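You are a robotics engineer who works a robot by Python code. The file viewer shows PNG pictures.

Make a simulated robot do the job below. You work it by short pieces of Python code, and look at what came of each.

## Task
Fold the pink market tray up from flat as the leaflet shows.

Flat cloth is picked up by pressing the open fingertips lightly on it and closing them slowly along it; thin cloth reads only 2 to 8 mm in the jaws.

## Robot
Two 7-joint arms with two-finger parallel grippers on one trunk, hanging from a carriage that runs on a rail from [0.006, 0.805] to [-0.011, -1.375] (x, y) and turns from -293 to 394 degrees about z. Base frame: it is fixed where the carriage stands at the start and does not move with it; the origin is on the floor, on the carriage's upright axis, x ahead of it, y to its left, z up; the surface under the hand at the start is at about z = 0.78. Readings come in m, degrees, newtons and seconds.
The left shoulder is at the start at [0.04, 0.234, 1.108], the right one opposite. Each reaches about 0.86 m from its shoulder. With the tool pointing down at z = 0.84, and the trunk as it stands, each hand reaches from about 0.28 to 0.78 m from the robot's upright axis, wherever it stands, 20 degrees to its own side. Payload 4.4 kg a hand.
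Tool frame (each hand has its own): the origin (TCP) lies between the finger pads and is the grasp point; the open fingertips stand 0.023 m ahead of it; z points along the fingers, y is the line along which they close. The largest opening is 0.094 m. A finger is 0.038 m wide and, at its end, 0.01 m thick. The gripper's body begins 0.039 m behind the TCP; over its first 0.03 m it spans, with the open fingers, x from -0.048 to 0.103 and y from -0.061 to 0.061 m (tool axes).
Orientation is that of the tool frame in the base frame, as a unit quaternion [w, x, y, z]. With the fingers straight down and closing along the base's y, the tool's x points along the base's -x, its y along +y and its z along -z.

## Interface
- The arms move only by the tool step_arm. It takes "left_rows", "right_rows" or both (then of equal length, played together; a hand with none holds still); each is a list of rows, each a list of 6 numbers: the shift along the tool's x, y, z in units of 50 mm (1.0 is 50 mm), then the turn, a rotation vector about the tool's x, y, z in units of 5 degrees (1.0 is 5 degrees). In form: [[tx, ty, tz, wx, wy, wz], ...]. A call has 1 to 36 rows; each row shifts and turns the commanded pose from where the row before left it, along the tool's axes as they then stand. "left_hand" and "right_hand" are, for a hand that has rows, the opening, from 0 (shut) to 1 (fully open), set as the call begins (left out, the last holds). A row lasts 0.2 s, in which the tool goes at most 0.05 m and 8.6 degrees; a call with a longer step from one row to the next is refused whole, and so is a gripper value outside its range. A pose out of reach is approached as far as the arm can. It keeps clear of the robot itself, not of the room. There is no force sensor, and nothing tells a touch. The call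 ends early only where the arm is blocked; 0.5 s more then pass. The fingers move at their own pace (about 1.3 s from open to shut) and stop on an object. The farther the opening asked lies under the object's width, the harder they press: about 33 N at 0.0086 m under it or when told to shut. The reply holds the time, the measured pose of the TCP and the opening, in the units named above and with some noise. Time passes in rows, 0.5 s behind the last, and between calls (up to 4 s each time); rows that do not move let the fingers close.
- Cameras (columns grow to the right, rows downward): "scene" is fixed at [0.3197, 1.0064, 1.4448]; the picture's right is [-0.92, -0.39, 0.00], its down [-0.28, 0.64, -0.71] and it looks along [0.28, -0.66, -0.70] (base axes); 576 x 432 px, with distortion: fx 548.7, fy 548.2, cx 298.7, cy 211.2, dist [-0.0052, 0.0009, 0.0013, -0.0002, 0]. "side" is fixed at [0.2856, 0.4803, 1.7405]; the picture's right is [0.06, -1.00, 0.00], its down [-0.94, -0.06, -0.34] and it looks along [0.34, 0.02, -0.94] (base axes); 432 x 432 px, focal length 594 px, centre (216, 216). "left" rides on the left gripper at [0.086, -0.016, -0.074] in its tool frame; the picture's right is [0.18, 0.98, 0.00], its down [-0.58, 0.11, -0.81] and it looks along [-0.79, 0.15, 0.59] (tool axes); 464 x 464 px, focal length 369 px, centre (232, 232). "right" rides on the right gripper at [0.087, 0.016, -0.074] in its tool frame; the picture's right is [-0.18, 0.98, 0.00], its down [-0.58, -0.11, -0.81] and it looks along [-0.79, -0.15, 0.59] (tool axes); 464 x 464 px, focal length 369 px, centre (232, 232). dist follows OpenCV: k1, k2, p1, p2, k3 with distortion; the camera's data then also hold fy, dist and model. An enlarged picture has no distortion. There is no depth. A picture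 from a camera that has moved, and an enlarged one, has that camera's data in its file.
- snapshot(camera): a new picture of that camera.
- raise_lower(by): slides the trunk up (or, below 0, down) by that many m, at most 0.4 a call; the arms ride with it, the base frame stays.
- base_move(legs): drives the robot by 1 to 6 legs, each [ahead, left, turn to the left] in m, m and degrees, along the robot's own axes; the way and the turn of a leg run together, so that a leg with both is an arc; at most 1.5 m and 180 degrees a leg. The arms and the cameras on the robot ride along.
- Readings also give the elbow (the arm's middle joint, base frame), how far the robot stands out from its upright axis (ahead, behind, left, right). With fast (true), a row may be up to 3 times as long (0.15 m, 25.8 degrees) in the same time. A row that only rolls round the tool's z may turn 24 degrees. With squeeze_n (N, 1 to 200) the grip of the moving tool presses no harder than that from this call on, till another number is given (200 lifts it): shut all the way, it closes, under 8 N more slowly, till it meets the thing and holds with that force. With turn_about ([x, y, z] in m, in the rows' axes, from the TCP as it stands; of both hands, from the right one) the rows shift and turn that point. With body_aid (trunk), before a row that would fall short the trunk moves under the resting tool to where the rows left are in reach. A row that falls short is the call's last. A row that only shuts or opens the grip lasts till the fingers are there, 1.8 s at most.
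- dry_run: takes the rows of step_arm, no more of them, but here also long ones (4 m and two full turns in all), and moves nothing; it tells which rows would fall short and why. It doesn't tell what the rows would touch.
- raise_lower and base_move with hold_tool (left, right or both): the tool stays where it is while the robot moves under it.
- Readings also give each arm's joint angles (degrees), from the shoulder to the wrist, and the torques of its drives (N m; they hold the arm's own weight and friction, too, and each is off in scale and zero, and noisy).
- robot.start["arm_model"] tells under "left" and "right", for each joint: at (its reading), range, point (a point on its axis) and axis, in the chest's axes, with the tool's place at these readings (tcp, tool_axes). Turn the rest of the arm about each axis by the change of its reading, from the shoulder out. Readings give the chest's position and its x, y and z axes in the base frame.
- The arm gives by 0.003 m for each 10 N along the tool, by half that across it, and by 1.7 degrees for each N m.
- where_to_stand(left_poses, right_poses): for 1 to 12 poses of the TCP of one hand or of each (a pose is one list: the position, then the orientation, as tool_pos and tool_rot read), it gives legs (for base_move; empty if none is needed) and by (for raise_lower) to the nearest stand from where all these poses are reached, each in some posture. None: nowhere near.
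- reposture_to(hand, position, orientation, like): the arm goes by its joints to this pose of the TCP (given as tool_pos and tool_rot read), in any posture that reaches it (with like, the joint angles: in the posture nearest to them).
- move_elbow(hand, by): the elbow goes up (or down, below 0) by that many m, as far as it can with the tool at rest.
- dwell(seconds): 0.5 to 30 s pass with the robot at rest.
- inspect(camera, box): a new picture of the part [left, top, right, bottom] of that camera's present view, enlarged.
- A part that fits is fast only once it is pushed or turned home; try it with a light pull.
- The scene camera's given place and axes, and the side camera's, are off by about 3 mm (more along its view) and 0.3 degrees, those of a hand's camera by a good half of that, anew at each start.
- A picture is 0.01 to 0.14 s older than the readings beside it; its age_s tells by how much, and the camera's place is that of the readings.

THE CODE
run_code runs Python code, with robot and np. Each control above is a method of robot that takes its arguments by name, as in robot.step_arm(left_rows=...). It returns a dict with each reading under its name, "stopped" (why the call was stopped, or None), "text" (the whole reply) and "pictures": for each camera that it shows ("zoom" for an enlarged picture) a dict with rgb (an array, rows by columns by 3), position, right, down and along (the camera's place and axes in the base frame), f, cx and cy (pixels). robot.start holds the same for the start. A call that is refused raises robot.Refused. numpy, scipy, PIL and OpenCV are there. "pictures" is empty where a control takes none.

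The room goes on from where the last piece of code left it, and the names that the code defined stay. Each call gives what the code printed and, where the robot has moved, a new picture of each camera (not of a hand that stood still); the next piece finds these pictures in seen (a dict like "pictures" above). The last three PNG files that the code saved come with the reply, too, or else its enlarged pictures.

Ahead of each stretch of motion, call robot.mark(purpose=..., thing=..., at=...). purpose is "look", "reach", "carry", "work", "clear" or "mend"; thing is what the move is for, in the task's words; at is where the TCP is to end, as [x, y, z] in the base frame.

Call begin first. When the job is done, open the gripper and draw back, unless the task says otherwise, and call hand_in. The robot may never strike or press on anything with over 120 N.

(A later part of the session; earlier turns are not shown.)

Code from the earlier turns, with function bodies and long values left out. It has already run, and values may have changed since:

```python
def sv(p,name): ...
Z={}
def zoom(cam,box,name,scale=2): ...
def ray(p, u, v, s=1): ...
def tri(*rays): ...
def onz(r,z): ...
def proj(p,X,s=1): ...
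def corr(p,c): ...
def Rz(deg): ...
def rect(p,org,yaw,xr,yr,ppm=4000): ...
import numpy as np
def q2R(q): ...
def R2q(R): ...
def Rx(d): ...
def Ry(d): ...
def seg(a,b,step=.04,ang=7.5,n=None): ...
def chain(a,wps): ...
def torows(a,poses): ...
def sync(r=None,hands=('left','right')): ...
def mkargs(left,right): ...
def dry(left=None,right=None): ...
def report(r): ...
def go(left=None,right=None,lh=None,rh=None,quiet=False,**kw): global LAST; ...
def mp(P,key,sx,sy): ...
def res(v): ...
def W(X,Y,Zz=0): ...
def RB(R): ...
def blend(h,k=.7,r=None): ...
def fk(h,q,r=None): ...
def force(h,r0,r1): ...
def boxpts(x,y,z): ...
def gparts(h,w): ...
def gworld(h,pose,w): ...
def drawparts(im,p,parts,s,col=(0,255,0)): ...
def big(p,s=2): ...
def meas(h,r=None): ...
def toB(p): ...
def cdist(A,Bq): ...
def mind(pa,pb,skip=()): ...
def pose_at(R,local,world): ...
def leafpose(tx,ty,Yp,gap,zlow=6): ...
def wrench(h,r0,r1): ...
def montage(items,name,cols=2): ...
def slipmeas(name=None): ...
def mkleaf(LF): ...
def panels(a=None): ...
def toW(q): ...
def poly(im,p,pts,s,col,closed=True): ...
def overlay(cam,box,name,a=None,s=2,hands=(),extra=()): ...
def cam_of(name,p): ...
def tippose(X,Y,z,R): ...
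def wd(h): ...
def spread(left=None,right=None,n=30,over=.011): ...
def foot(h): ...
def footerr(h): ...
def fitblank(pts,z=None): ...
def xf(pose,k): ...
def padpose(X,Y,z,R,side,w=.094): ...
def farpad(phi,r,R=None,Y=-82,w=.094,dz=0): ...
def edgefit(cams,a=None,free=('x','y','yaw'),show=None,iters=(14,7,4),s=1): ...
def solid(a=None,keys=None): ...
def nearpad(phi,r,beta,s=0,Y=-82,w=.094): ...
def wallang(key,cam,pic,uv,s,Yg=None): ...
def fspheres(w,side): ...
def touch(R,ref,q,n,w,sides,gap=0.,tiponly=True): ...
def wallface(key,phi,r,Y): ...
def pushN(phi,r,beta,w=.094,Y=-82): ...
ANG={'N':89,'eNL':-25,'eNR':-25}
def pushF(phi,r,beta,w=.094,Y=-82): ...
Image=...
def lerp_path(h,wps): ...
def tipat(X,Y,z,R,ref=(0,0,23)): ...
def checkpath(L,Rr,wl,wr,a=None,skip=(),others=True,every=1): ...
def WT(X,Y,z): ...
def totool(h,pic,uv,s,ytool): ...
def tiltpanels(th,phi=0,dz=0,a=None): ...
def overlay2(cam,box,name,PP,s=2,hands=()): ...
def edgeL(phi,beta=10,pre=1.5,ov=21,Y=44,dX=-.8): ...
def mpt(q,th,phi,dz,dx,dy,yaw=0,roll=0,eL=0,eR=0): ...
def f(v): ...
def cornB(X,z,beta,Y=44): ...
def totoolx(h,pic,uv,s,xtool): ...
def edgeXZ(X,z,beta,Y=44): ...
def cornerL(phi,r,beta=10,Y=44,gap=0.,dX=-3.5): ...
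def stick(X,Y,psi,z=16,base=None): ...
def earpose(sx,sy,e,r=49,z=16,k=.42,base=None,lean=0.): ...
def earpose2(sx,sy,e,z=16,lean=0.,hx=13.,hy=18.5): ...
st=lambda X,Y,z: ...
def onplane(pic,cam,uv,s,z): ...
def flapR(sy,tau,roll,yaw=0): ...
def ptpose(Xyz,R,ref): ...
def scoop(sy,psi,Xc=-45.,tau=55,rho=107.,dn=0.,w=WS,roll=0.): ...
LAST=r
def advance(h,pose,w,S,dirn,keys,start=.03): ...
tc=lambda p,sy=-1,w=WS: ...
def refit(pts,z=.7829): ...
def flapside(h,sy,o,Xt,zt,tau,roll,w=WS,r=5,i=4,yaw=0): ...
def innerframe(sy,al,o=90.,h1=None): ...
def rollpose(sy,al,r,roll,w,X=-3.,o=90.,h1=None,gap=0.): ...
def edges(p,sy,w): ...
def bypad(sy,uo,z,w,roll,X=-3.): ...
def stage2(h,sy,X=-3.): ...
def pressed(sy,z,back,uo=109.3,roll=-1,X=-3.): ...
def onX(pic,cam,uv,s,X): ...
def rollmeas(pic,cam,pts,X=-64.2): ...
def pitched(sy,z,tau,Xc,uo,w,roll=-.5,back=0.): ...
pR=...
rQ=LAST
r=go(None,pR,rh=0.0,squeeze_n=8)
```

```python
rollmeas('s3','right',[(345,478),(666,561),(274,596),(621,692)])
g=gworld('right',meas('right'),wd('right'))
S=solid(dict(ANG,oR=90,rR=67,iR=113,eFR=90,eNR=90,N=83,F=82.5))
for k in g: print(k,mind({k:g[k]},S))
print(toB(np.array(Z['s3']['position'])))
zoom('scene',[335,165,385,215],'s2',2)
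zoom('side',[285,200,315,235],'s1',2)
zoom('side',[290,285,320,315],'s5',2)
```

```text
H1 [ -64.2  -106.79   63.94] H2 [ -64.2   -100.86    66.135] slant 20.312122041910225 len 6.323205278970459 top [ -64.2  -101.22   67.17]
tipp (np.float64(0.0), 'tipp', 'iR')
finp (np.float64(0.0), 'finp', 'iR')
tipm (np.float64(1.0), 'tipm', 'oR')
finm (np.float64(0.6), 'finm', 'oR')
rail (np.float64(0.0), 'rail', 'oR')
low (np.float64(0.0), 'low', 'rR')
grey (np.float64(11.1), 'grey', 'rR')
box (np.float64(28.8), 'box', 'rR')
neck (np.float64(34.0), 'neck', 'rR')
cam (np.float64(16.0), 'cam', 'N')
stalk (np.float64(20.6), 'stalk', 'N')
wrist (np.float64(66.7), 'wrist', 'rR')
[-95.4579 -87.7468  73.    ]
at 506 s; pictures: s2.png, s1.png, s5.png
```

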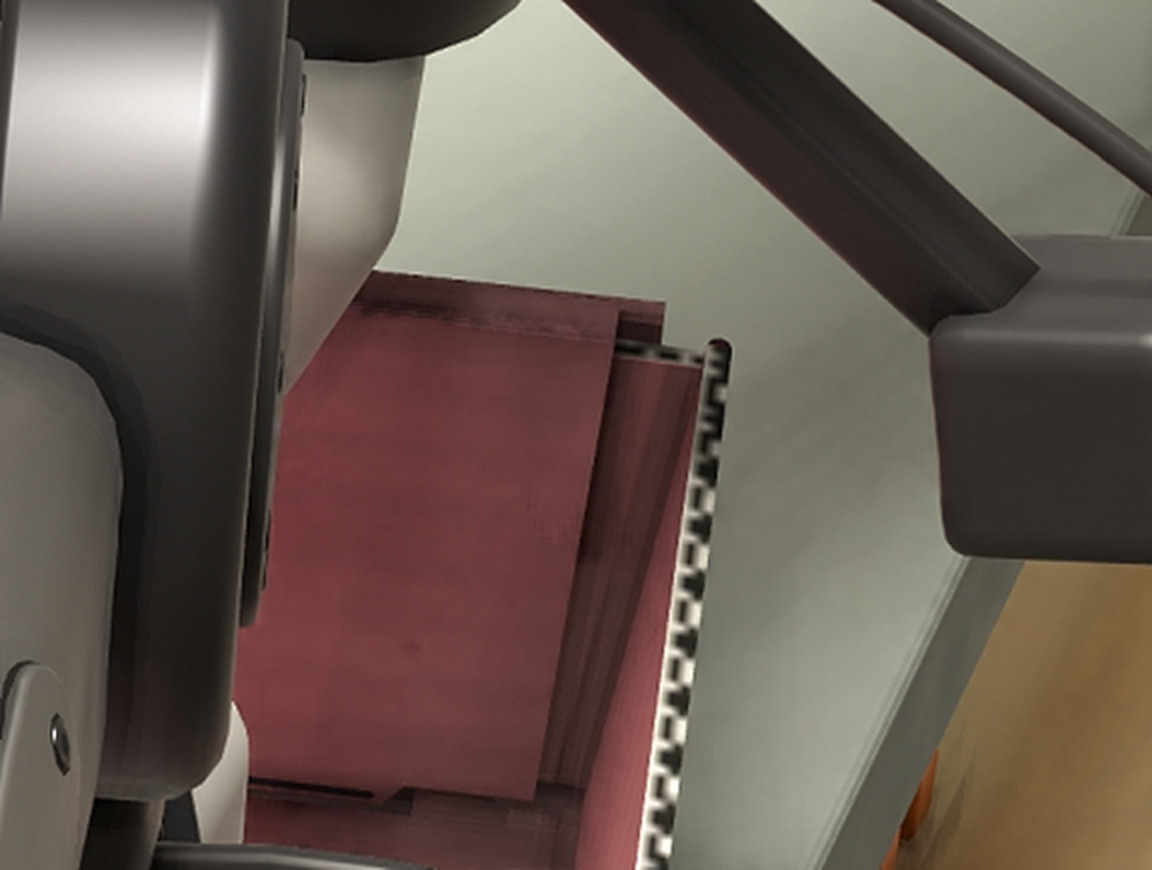

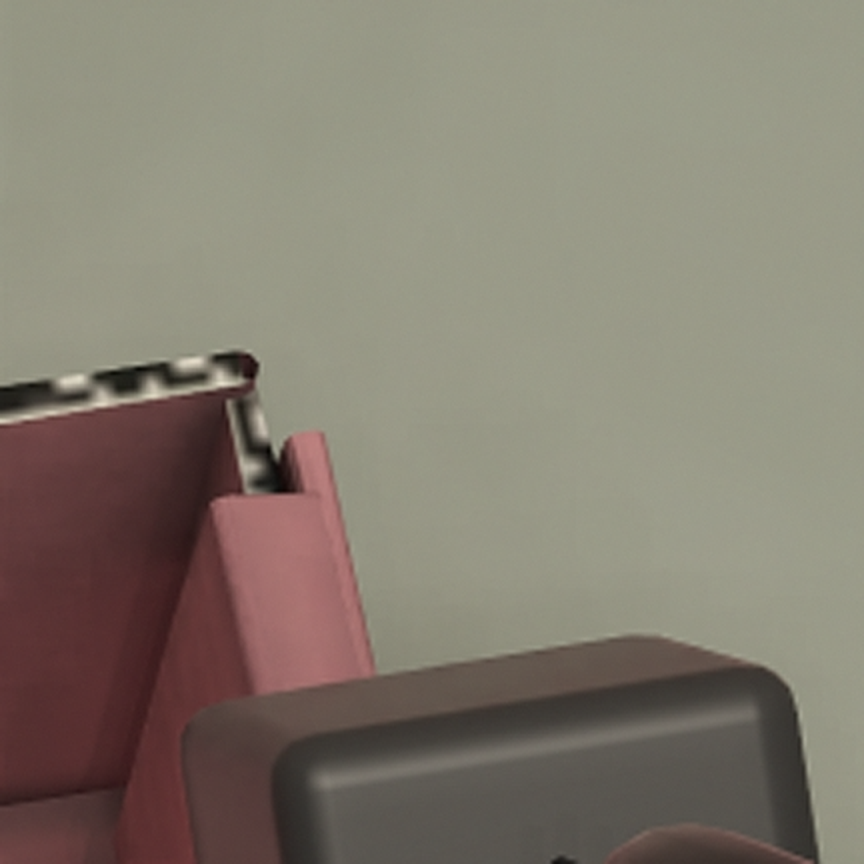

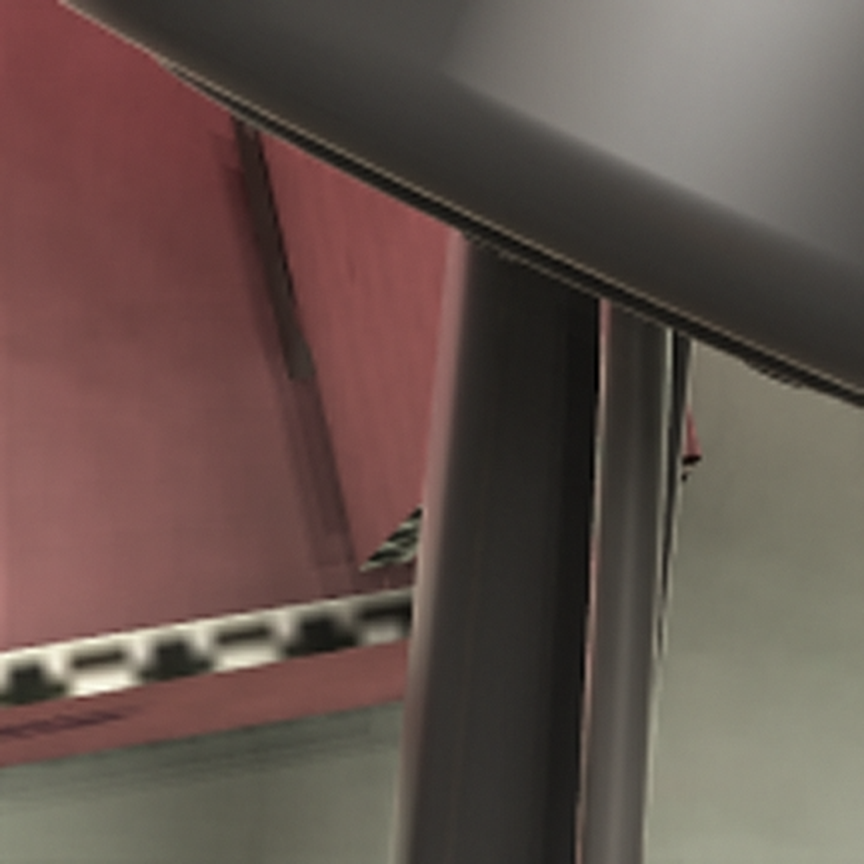

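```python
def avgzoom(cam,box,name,n=6,gain=True,s=2):
    ims=[robot.inspect(camera=cam,box=box)['pictures']['zoom'] for _ in range(n)]
    p=dict(ims[0]); a=np.mean([np.asarray(i['rgb'],float) for i in ims],0); p['rgb']=a.astype(np.uint8); Z[name]=p
    if gain: lo,hi=np.percentile(a,0.5),np.percentile(a,97); a=np.clip((a-lo)/(hi-lo),0,1)**.7*255
    im=Image.fromarray(a.astype(np.uint8)); im.resize((im.width*s,im.height*s),Image.LANCZOS).save(name+'.png'); return p
avgzoom('scene',[342,192,362,207],'s2')
avgzoom('side',[294,288,310,304],'s1')
q=cam_of('scene',Z['s2'])
for nm,pt in (('slot in near',(-49.1,-99.5,0)),('slot out near',(-49.1,-104,0)),('slot in -30',(-30,-99.5,0)),('tip z0',(-46,-100.5,0)),('tip z1',(-46,-100.5,1)),('root',(-48,-100.5,3.1)),('corner',(-60.8,-100.5,3.1))): print(nm,np.round(proj(q,toW(np.array(pt,float)),2),1))
```

```text
slot in near [501.3 813.6]
slot out near [509.4 757.9]
slot in -30 [161.3 771.9]
tip z0 [447.8 794.4]
tip z1 [449.1 781.7]
root [487.5 759.3]
corner [716.5 787.4]
at 506 s; pictures: s2.png, s1.png
```

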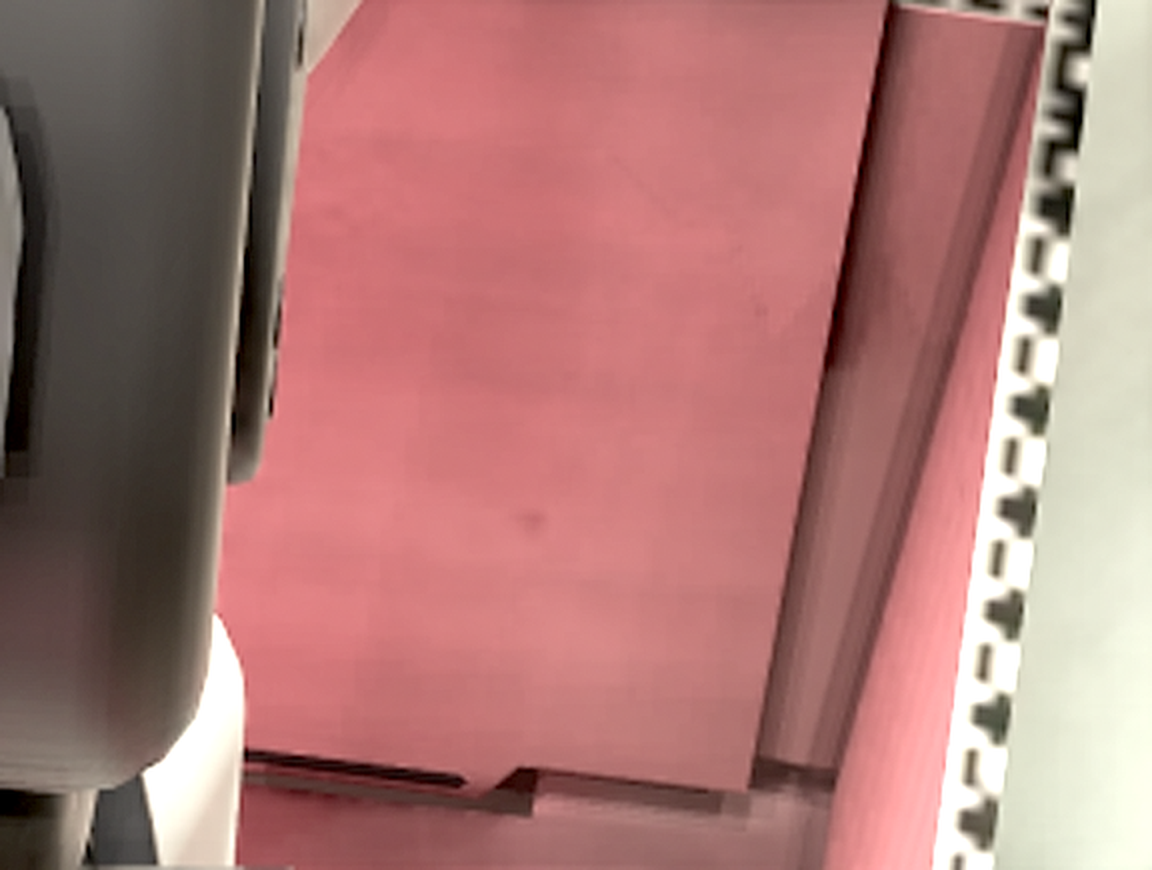

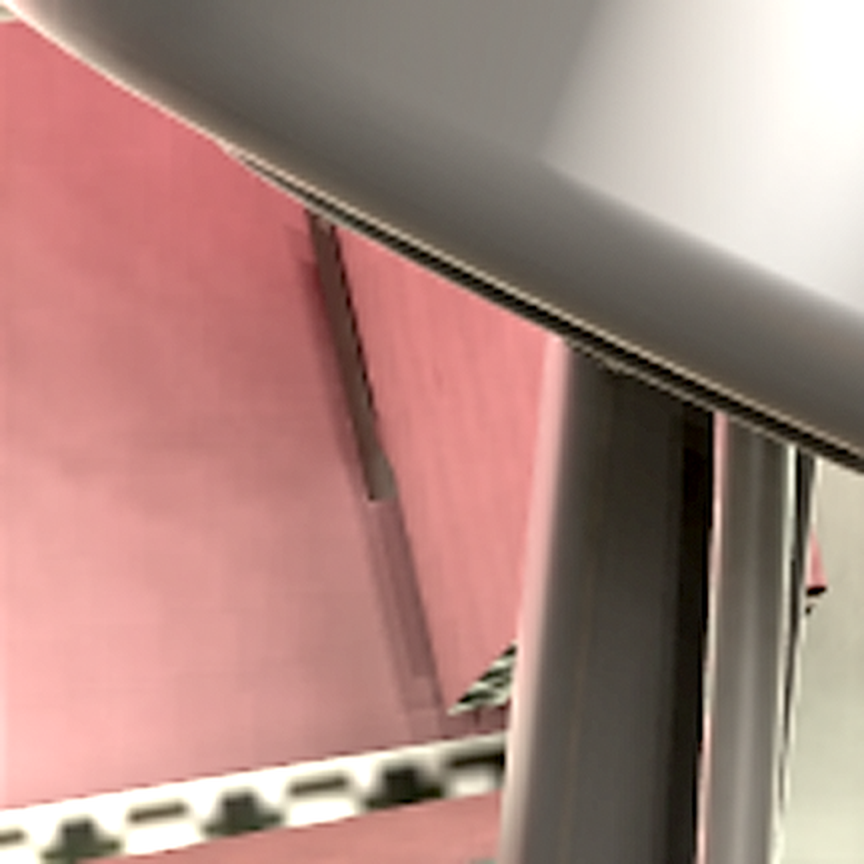

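```python
pR=[pitched(-1,z,22,4,uo,.009,ro,b) for z,uo,ro,b in ((-2,109.8,-1,2.7),(2,110.4,-1.6,1.7),(4,111.4,-2.4,1),(4,112.3,-3.1,1),(4,112.8,-3.5,1),(4,112.8,-3.5,1))]
robot.mark(purpose='work',thing='right inner wall of the pink tray: press out against the ears',at=list(map(float,pitched(-1,7,22,4,112,.009,-3.5)[0])))
r=go(None,pR,rh=0.0,squeeze_n=24)
print([l for l in r['text'].split('\n') if ':' not in l])
print(wd('right'),edges(meas('right'),-1,wd('right')))
print('right wrench',wrench('right',rQ,LAST))
avgzoom('scene',[342,192,362,207],'s2')
avgzoom('side',[294,288,310,304],'s1')
zoom('right',[0,110,160,270],'s3',2)
```

```text
left pos [0.5095 0.507  0.8057] err mm [ 5.2 -1.5 15.8] deg [-0.21 -0.41  0.09] w 0.0835 q [72.7, 21.1, -90.1, 94.3, 73.3, -84.9, 72.7]
right pos [0.5593 0.3682 0.8194] err mm [1.1 1.4 3.8] deg [ 1.98  0.11 -0.22] w 0.0091 q [63.2, 31.4, -77.6, 102.7, 48.1, -81.5, 56.7]
[]
0.0091 [array([-101.3,   15.1]), array([-110.4,   15.4])]
right wrench (array([-0.56, -5.65,  8.27,  2.21, -0.07,  0.45]), array([-0.42,  0.29,  0.23,  0.07,  0.  ,  0.02, -0.01]))
at 507 s; pictures: scene, side, s2.png, s1.png, s3.png
```

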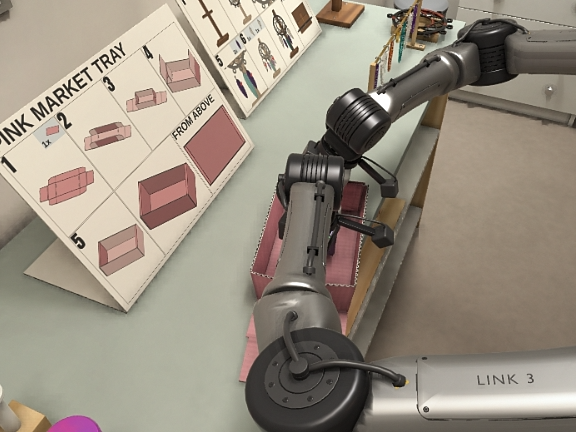

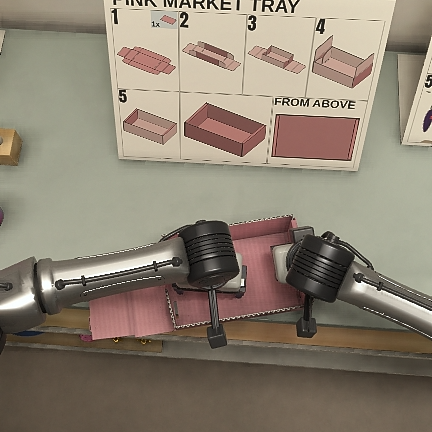

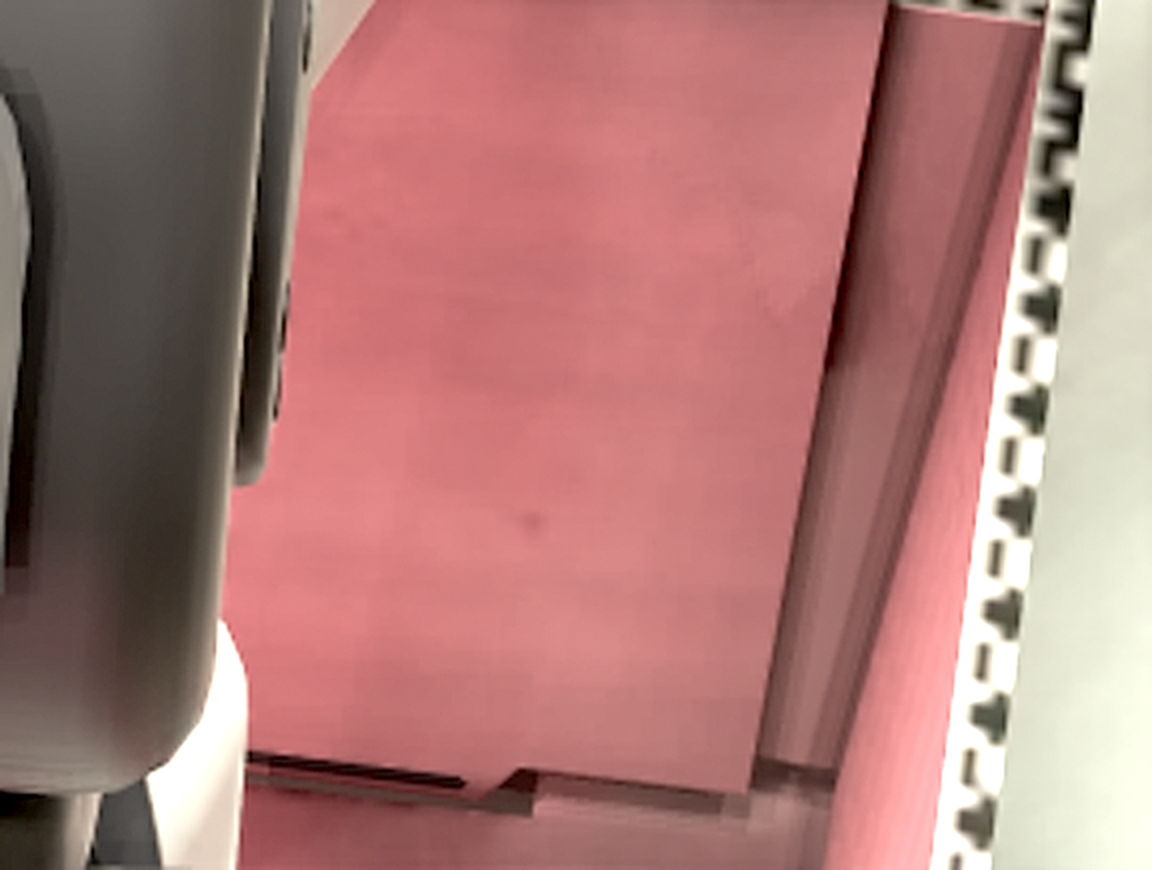

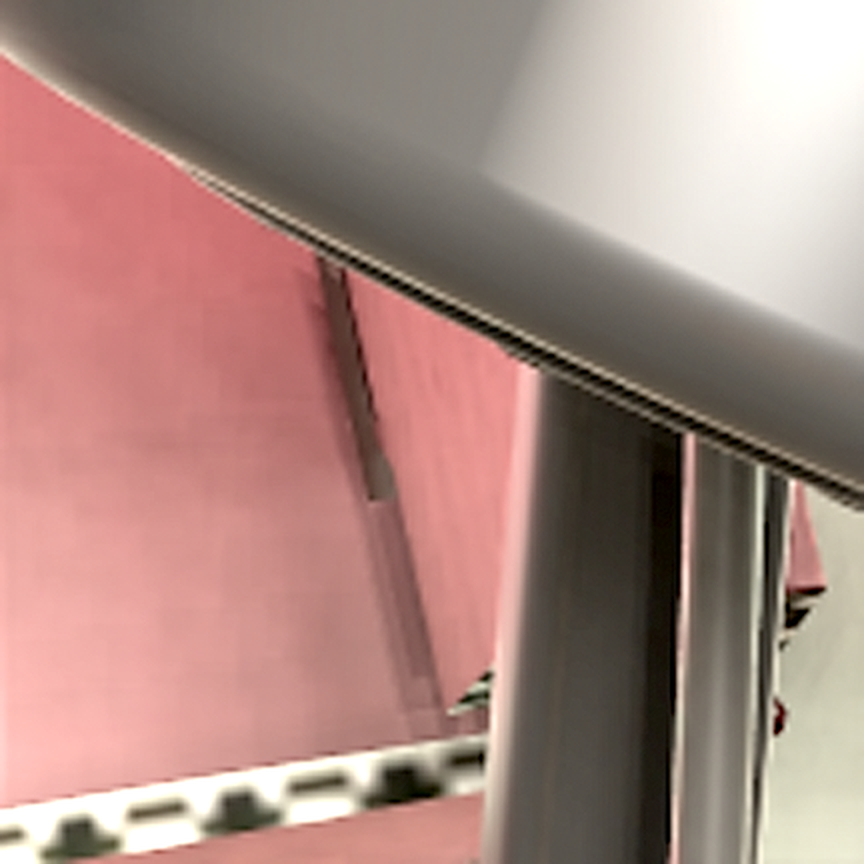

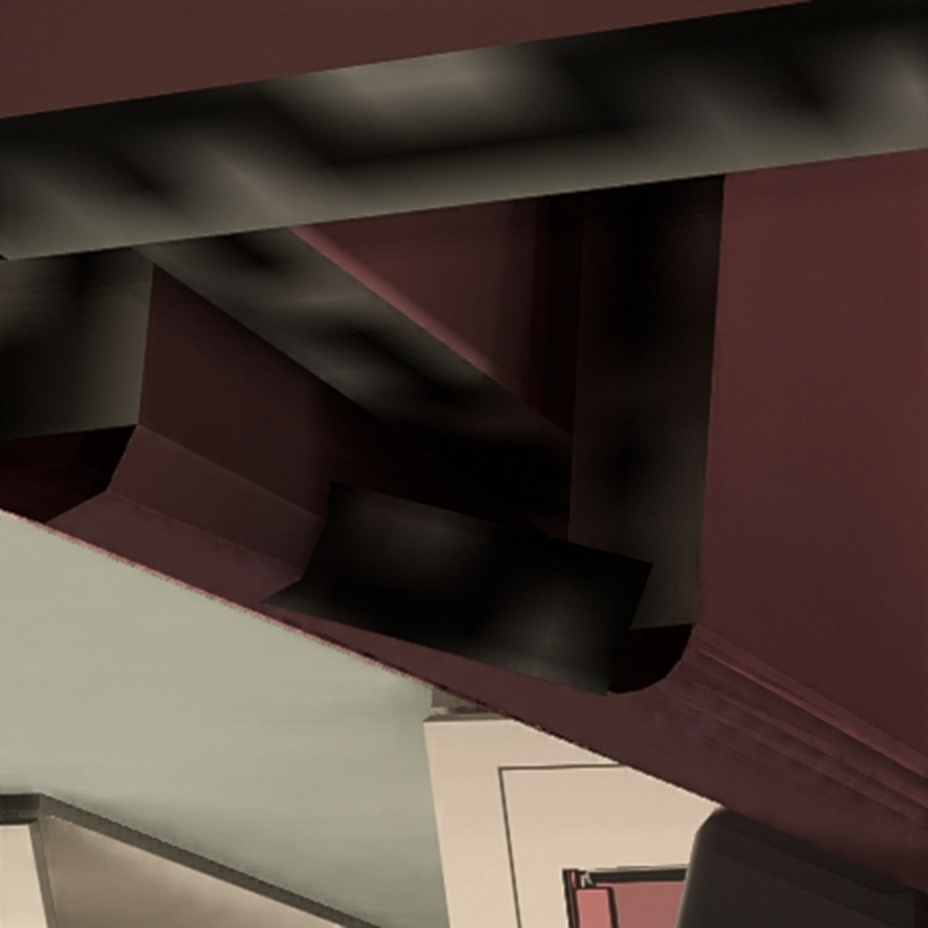

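```python
pR=[pitched(-1,z,22,4,uo,.009,ro,b) for z,uo,ro,b in ((2,111.4,-2.4,1.5),(-2,110.6,-1.8,2.6),(-6,110.4,-1.6,3.6),(-9,110.4,-1.6,4.4),(-11.5,110.4,-1.6,5),(-13,110.4,-1.6,5.4),(-13,110.4,-1.6,5.4))]
robot.mark(purpose='work',thing='right inner wall of the pink tray: press its top down, tabs into the slots',at=list(map(float,pitched(-1,5,22,4,110,.009)[0])))
r=go(None,pR,rh=0.0,squeeze_n=5)
print([l for l in r['text'].split('\n') if ':' not in l])
print(wd('right'),edges(meas('right'),-1,wd('right')))
print('right wrench',wrench('right',rQ,LAST))
avgzoom('scene',[342,192,362,207],'s2')
avgzoom('side',[294,288,310,304],'s1')
zoom('right',[0,130,160,290],'s3',2)
```

```text
left pos [0.5095 0.507  0.8057] err mm [ 5.2 -1.5 15.8] deg [-0.09 -0.3  -0.02] w 0.0835 q [72.6, 21.2, -90.2, 94.5, 73.4, -84.9, 72.8]
right pos [0.5568 0.3661 0.8171] err mm [ 3.4 -2.1 18.6] deg [ 0.1   0.61 -0.69] w 0.0102 q [62.7, 31.2, -77.4, 102.4, 48.6, -81.9, 56.6]
[]
0.0102 [array([-102.2,   12.7]), array([-112.4,   12.9])]
right wrench (array([ 5.69, -4.27, 35.79,  0.61,  1.52,  0.15]), array([-0.19, -0.05,  0.21, -0.12,  0.02, -0.  , -0.01]))
at 509 s; pictures: scene, right, side, s2.png, s1.png, s3.png
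```

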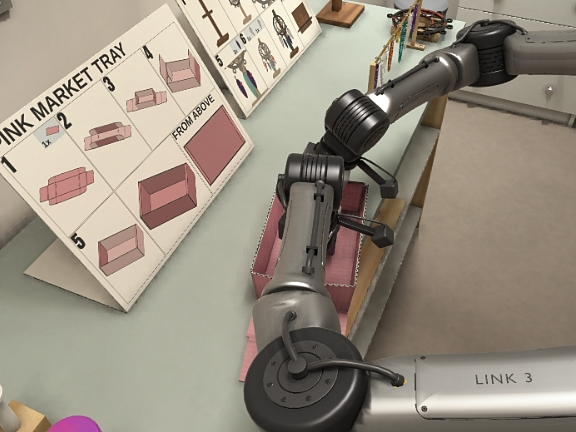

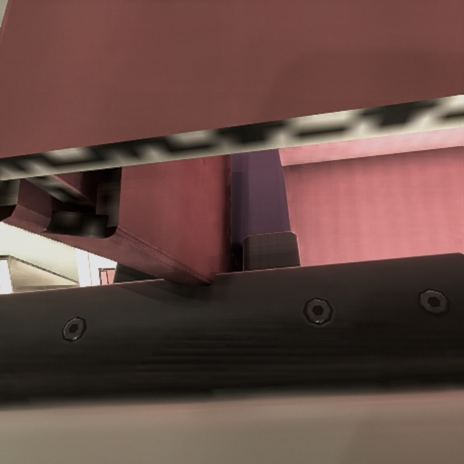

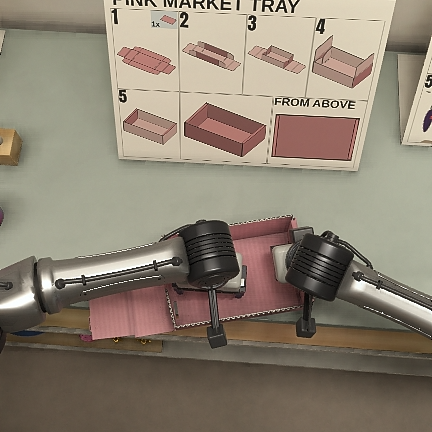

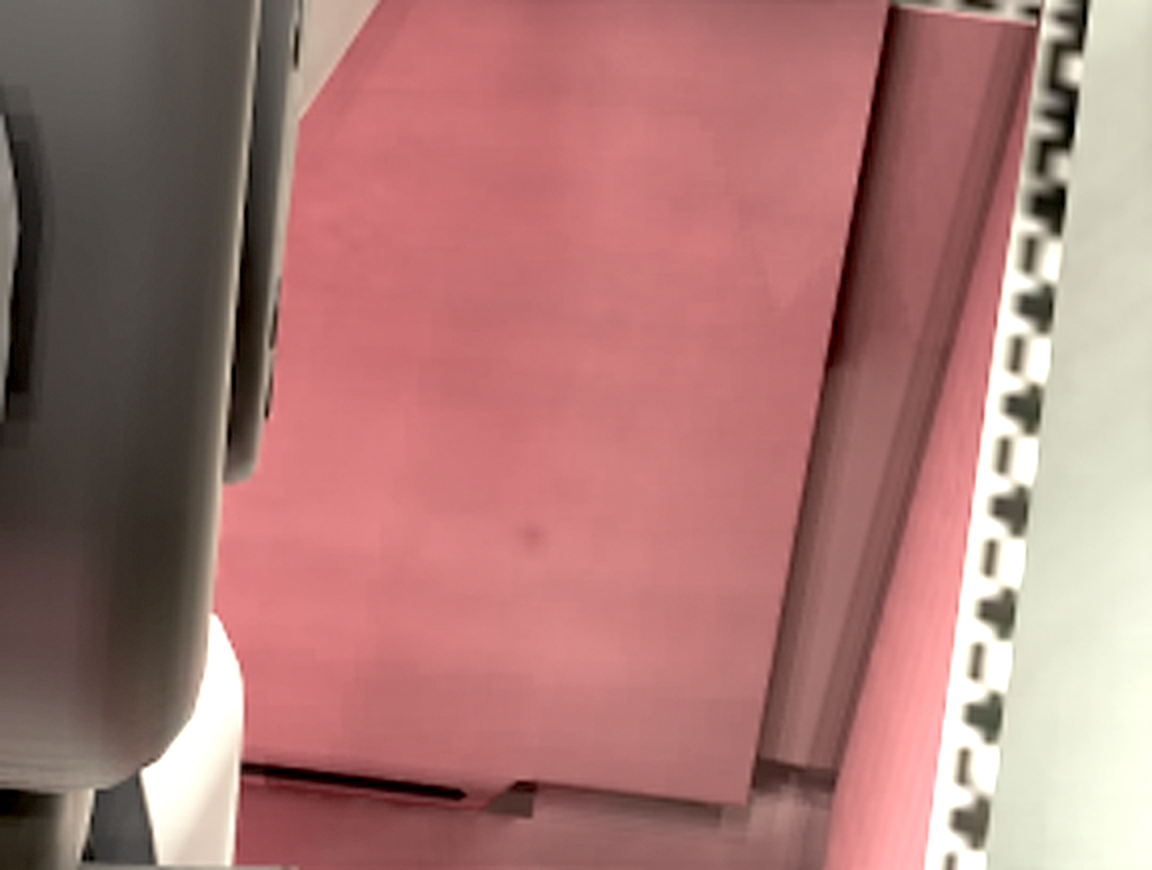

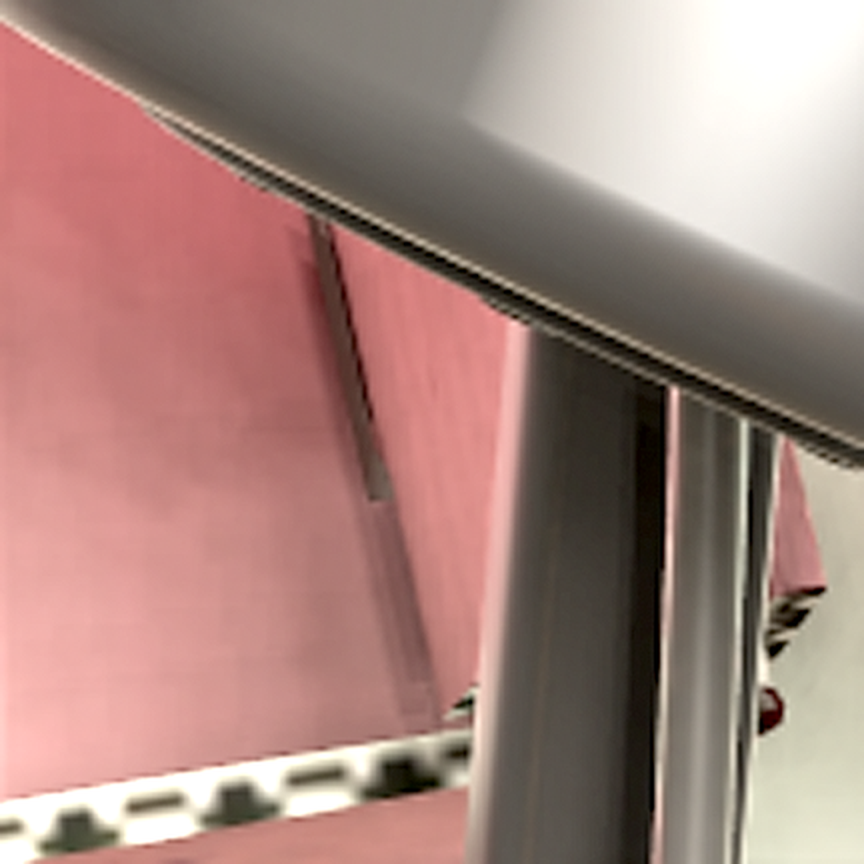

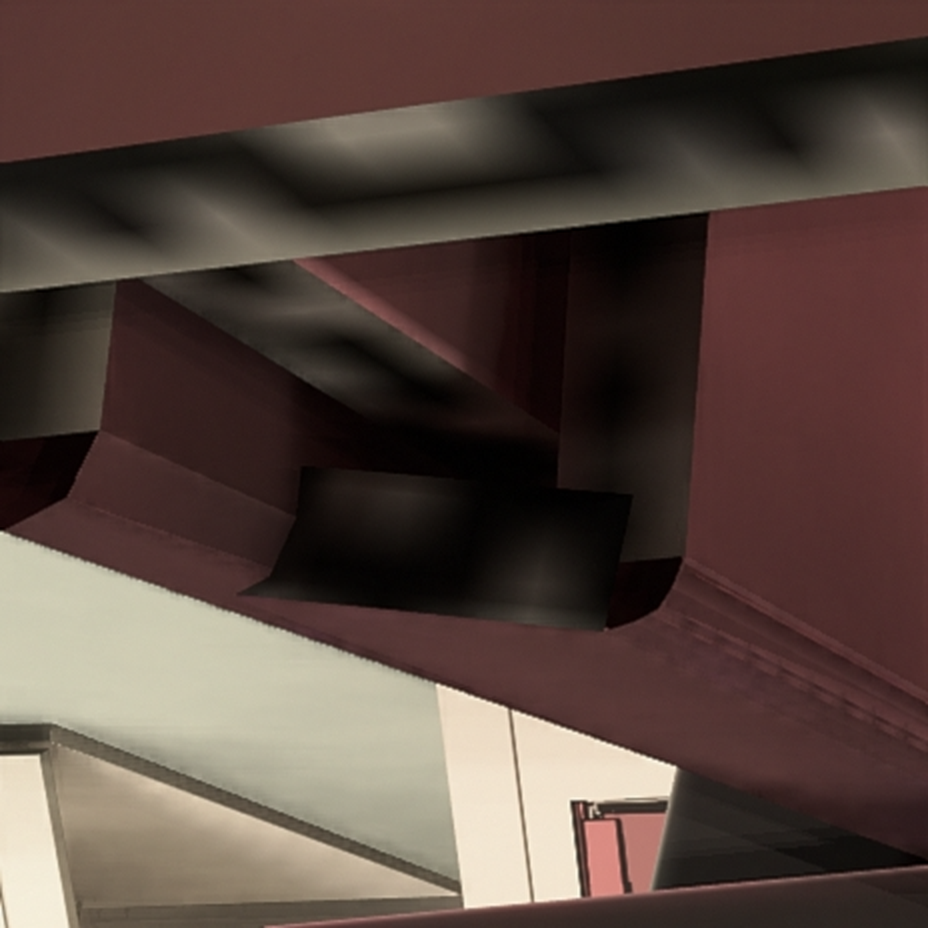

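```python
pR=[pitched(-1,z,22,4,uo,.009,ro,b) for z,uo,ro,b in ((-15,110.2,-1.4,5.6),(-17,110,-1.3,5.8),(-18.5,110,-1.3,6),(-18.5,110,-1.3,6),(-18.5,110,-1.3,6),(-18.5,110,-1.3,6))]
r=go(None,pR)
print([l for l in r['text'].split('\n') if ':' not in l])
print(wd('right'),edges(meas('right'),-1,wd('right')))
print('right wrench',wrench('right',rQ,LAST))
avgzoom('scene',[342,192,362,207],'s2')
avgzoom('side',[294,288,310,304],'s1')
zoom('right',[0,130,160,290],'s3',2)
```

```text
left pos [0.5096 0.507  0.8057] err mm [ 5.3 -1.5 15.8] deg [ 0.02 -0.3   0.09] w 0.0835 q [72.6, 21.1, -90.2, 94.6, 73.4, -84.9, 72.9]
right pos [0.5573 0.3663 0.8169] err mm [ 4.5 -2.2 24. ] deg [-0.08  1.15 -0.43] w 0.0097 q [62.6, 31.2, -77.2, 102.2, 49.3, -82.0, 56.4]
[]
0.0097 [array([-102.3,   12.4]), array([-112. ,   12.6])]
right wrench (array([ 7.16, -2.03, 43.1 ,  0.24,  1.88, -0.2 ]), array([-0.35, -0.19,  0.32, -0.16,  0.01, -0.01, -0.01]))
at 510 s; pictures: scene, side, s2.png, s1.png, s3.png
```

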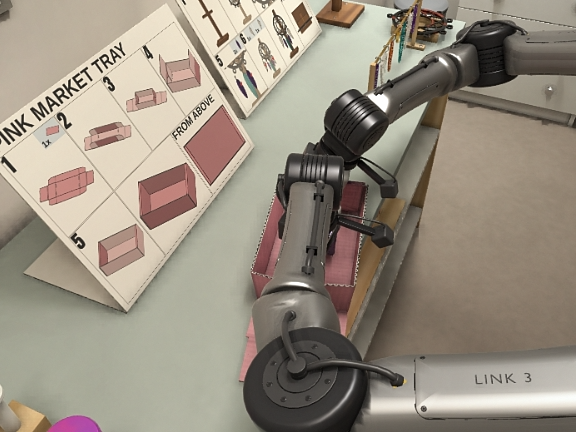

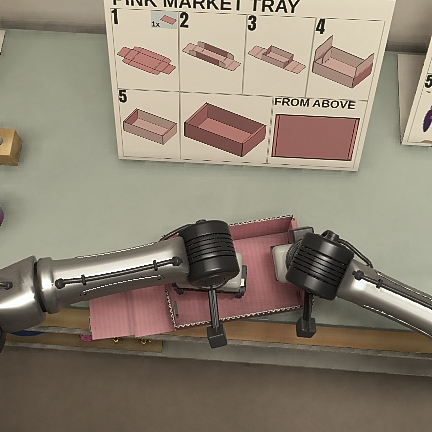

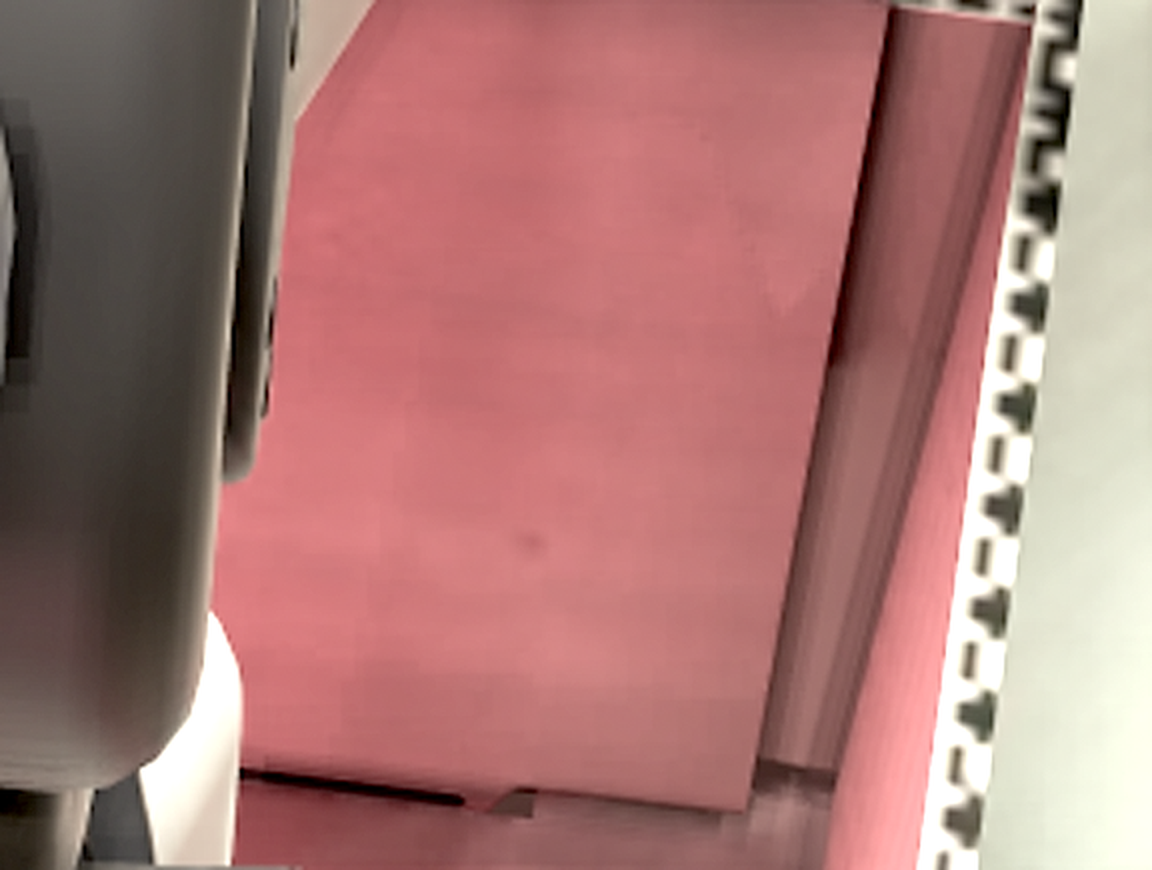

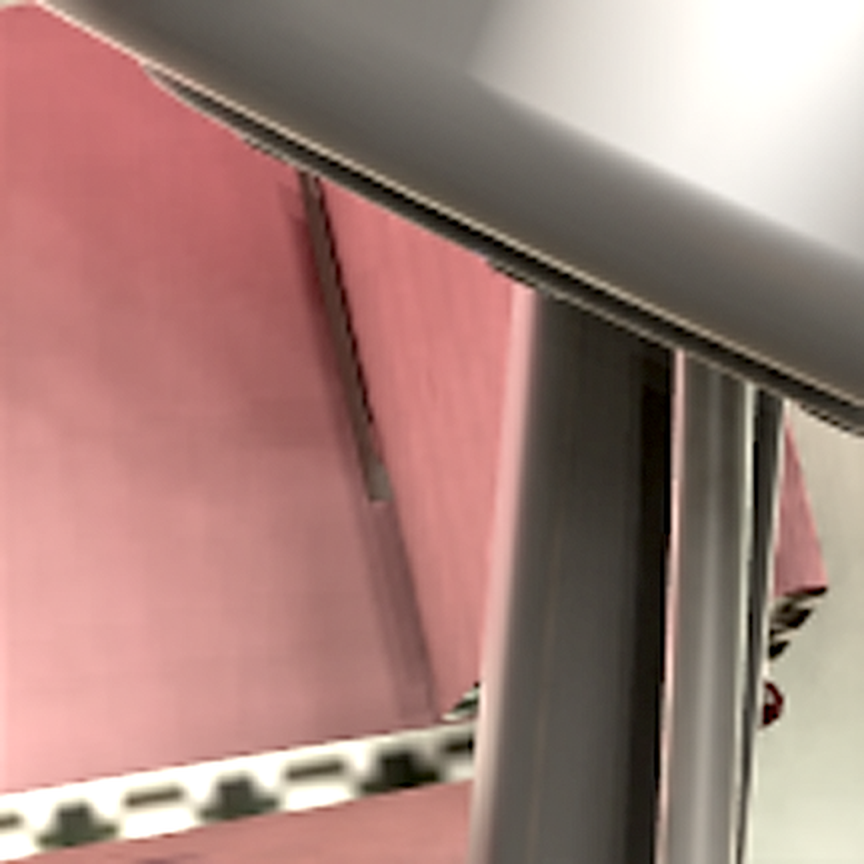

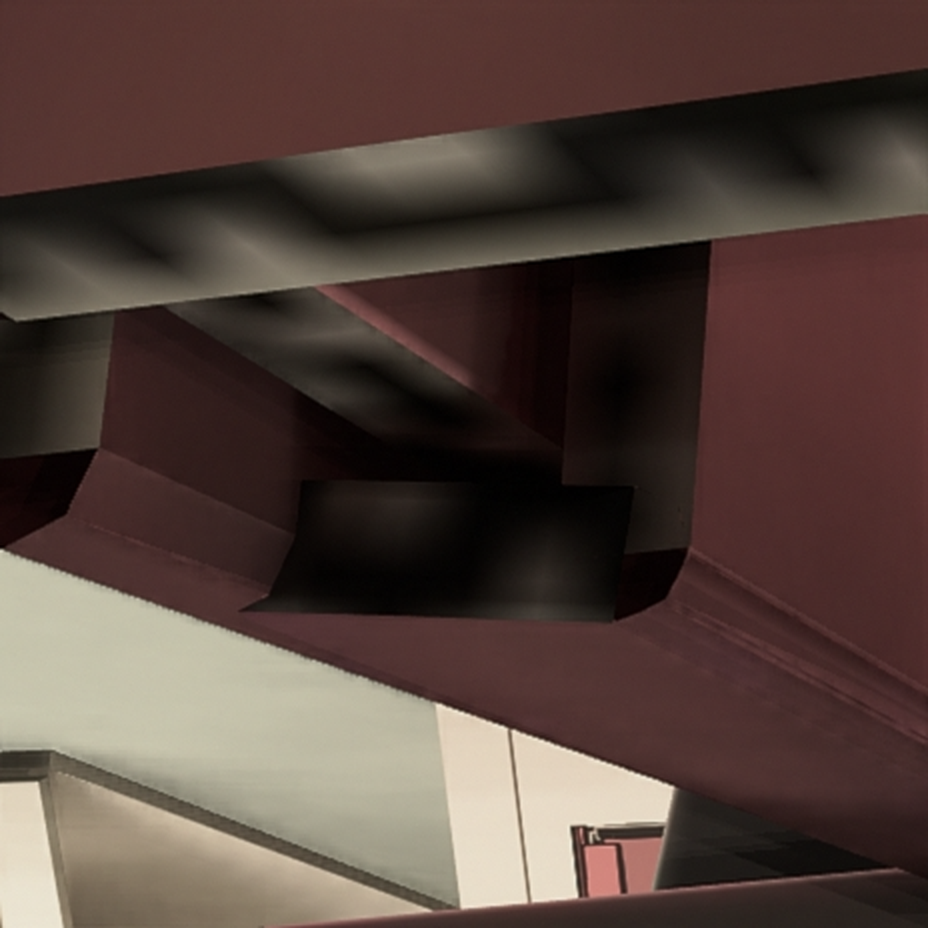

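```python
r=go(None,[pitched(-1,z,22,4,110,.009,-1.3,b) for z,b in ((-20,6.2),(-21.2,6.3),(-21.2,6.3))],quiet=True)
if not r['stopped']:
    r=robot.dwell(seconds=3); LAST=r
    print('right wrench',wrench('right',rQ,LAST))
    avgzoom('scene',[342,192,362,207],'s1')
    robot.mark(purpose='work',thing='right inner wall of the pink tray: check that the tabs hold',at=list(map(float,pitched(-1,13,22,4,114,.018)[0])))
    r=go(None,[pitched(-1,z,22,4,110,.009,-1,b) for z,b in ((-14,5),(-6,3),(1,1.2),(5,0))],quiet=True)
    r=go(None,[pitched(-1,z,22,4,uo,.018,-.5) for z,uo in ((6,114),(6,114),(7,114),(10,114),(13,114))],rh=.018/.094,squeeze_n=200)
    print(wd('right'),edges(meas('right'),-1,wd('right')))
    avgzoom('scene',[342,192,362,207],'s2')
    zoom('right',[0,60,260,320],'s3',2)
```

```text
right wrench (array([ 4.25, -3.73, 51.56,  0.11,  2.11, -0.18]), array([-1.25, -0.4 ,  0.87, -0.19,  0.  , -0.03, -0.03]))
left pos [0.5095 0.507  0.8057] err mm [ 5.2 -1.5 15.8] deg [-0.09 -0.41  0.09] w 0.0835 q [72.8, 21.1, -90.1, 94.3, 73.3, -84.9, 72.6]
right pos [0.5587 0.3682 0.823 ] err mm [-0.  -0.4 -1.4] deg [ 0.07  0.01 -0.37] w 0.0176 q [62.7, 31.4, -76.4, 102.7, 48.7, -81.5, 56.2]
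0.0176 [array([-96.5,  18.7]), array([-114.1,   18.8])]
at 517 s; pictures: scene, right, side, s1.png, s2.png, s3.png
```

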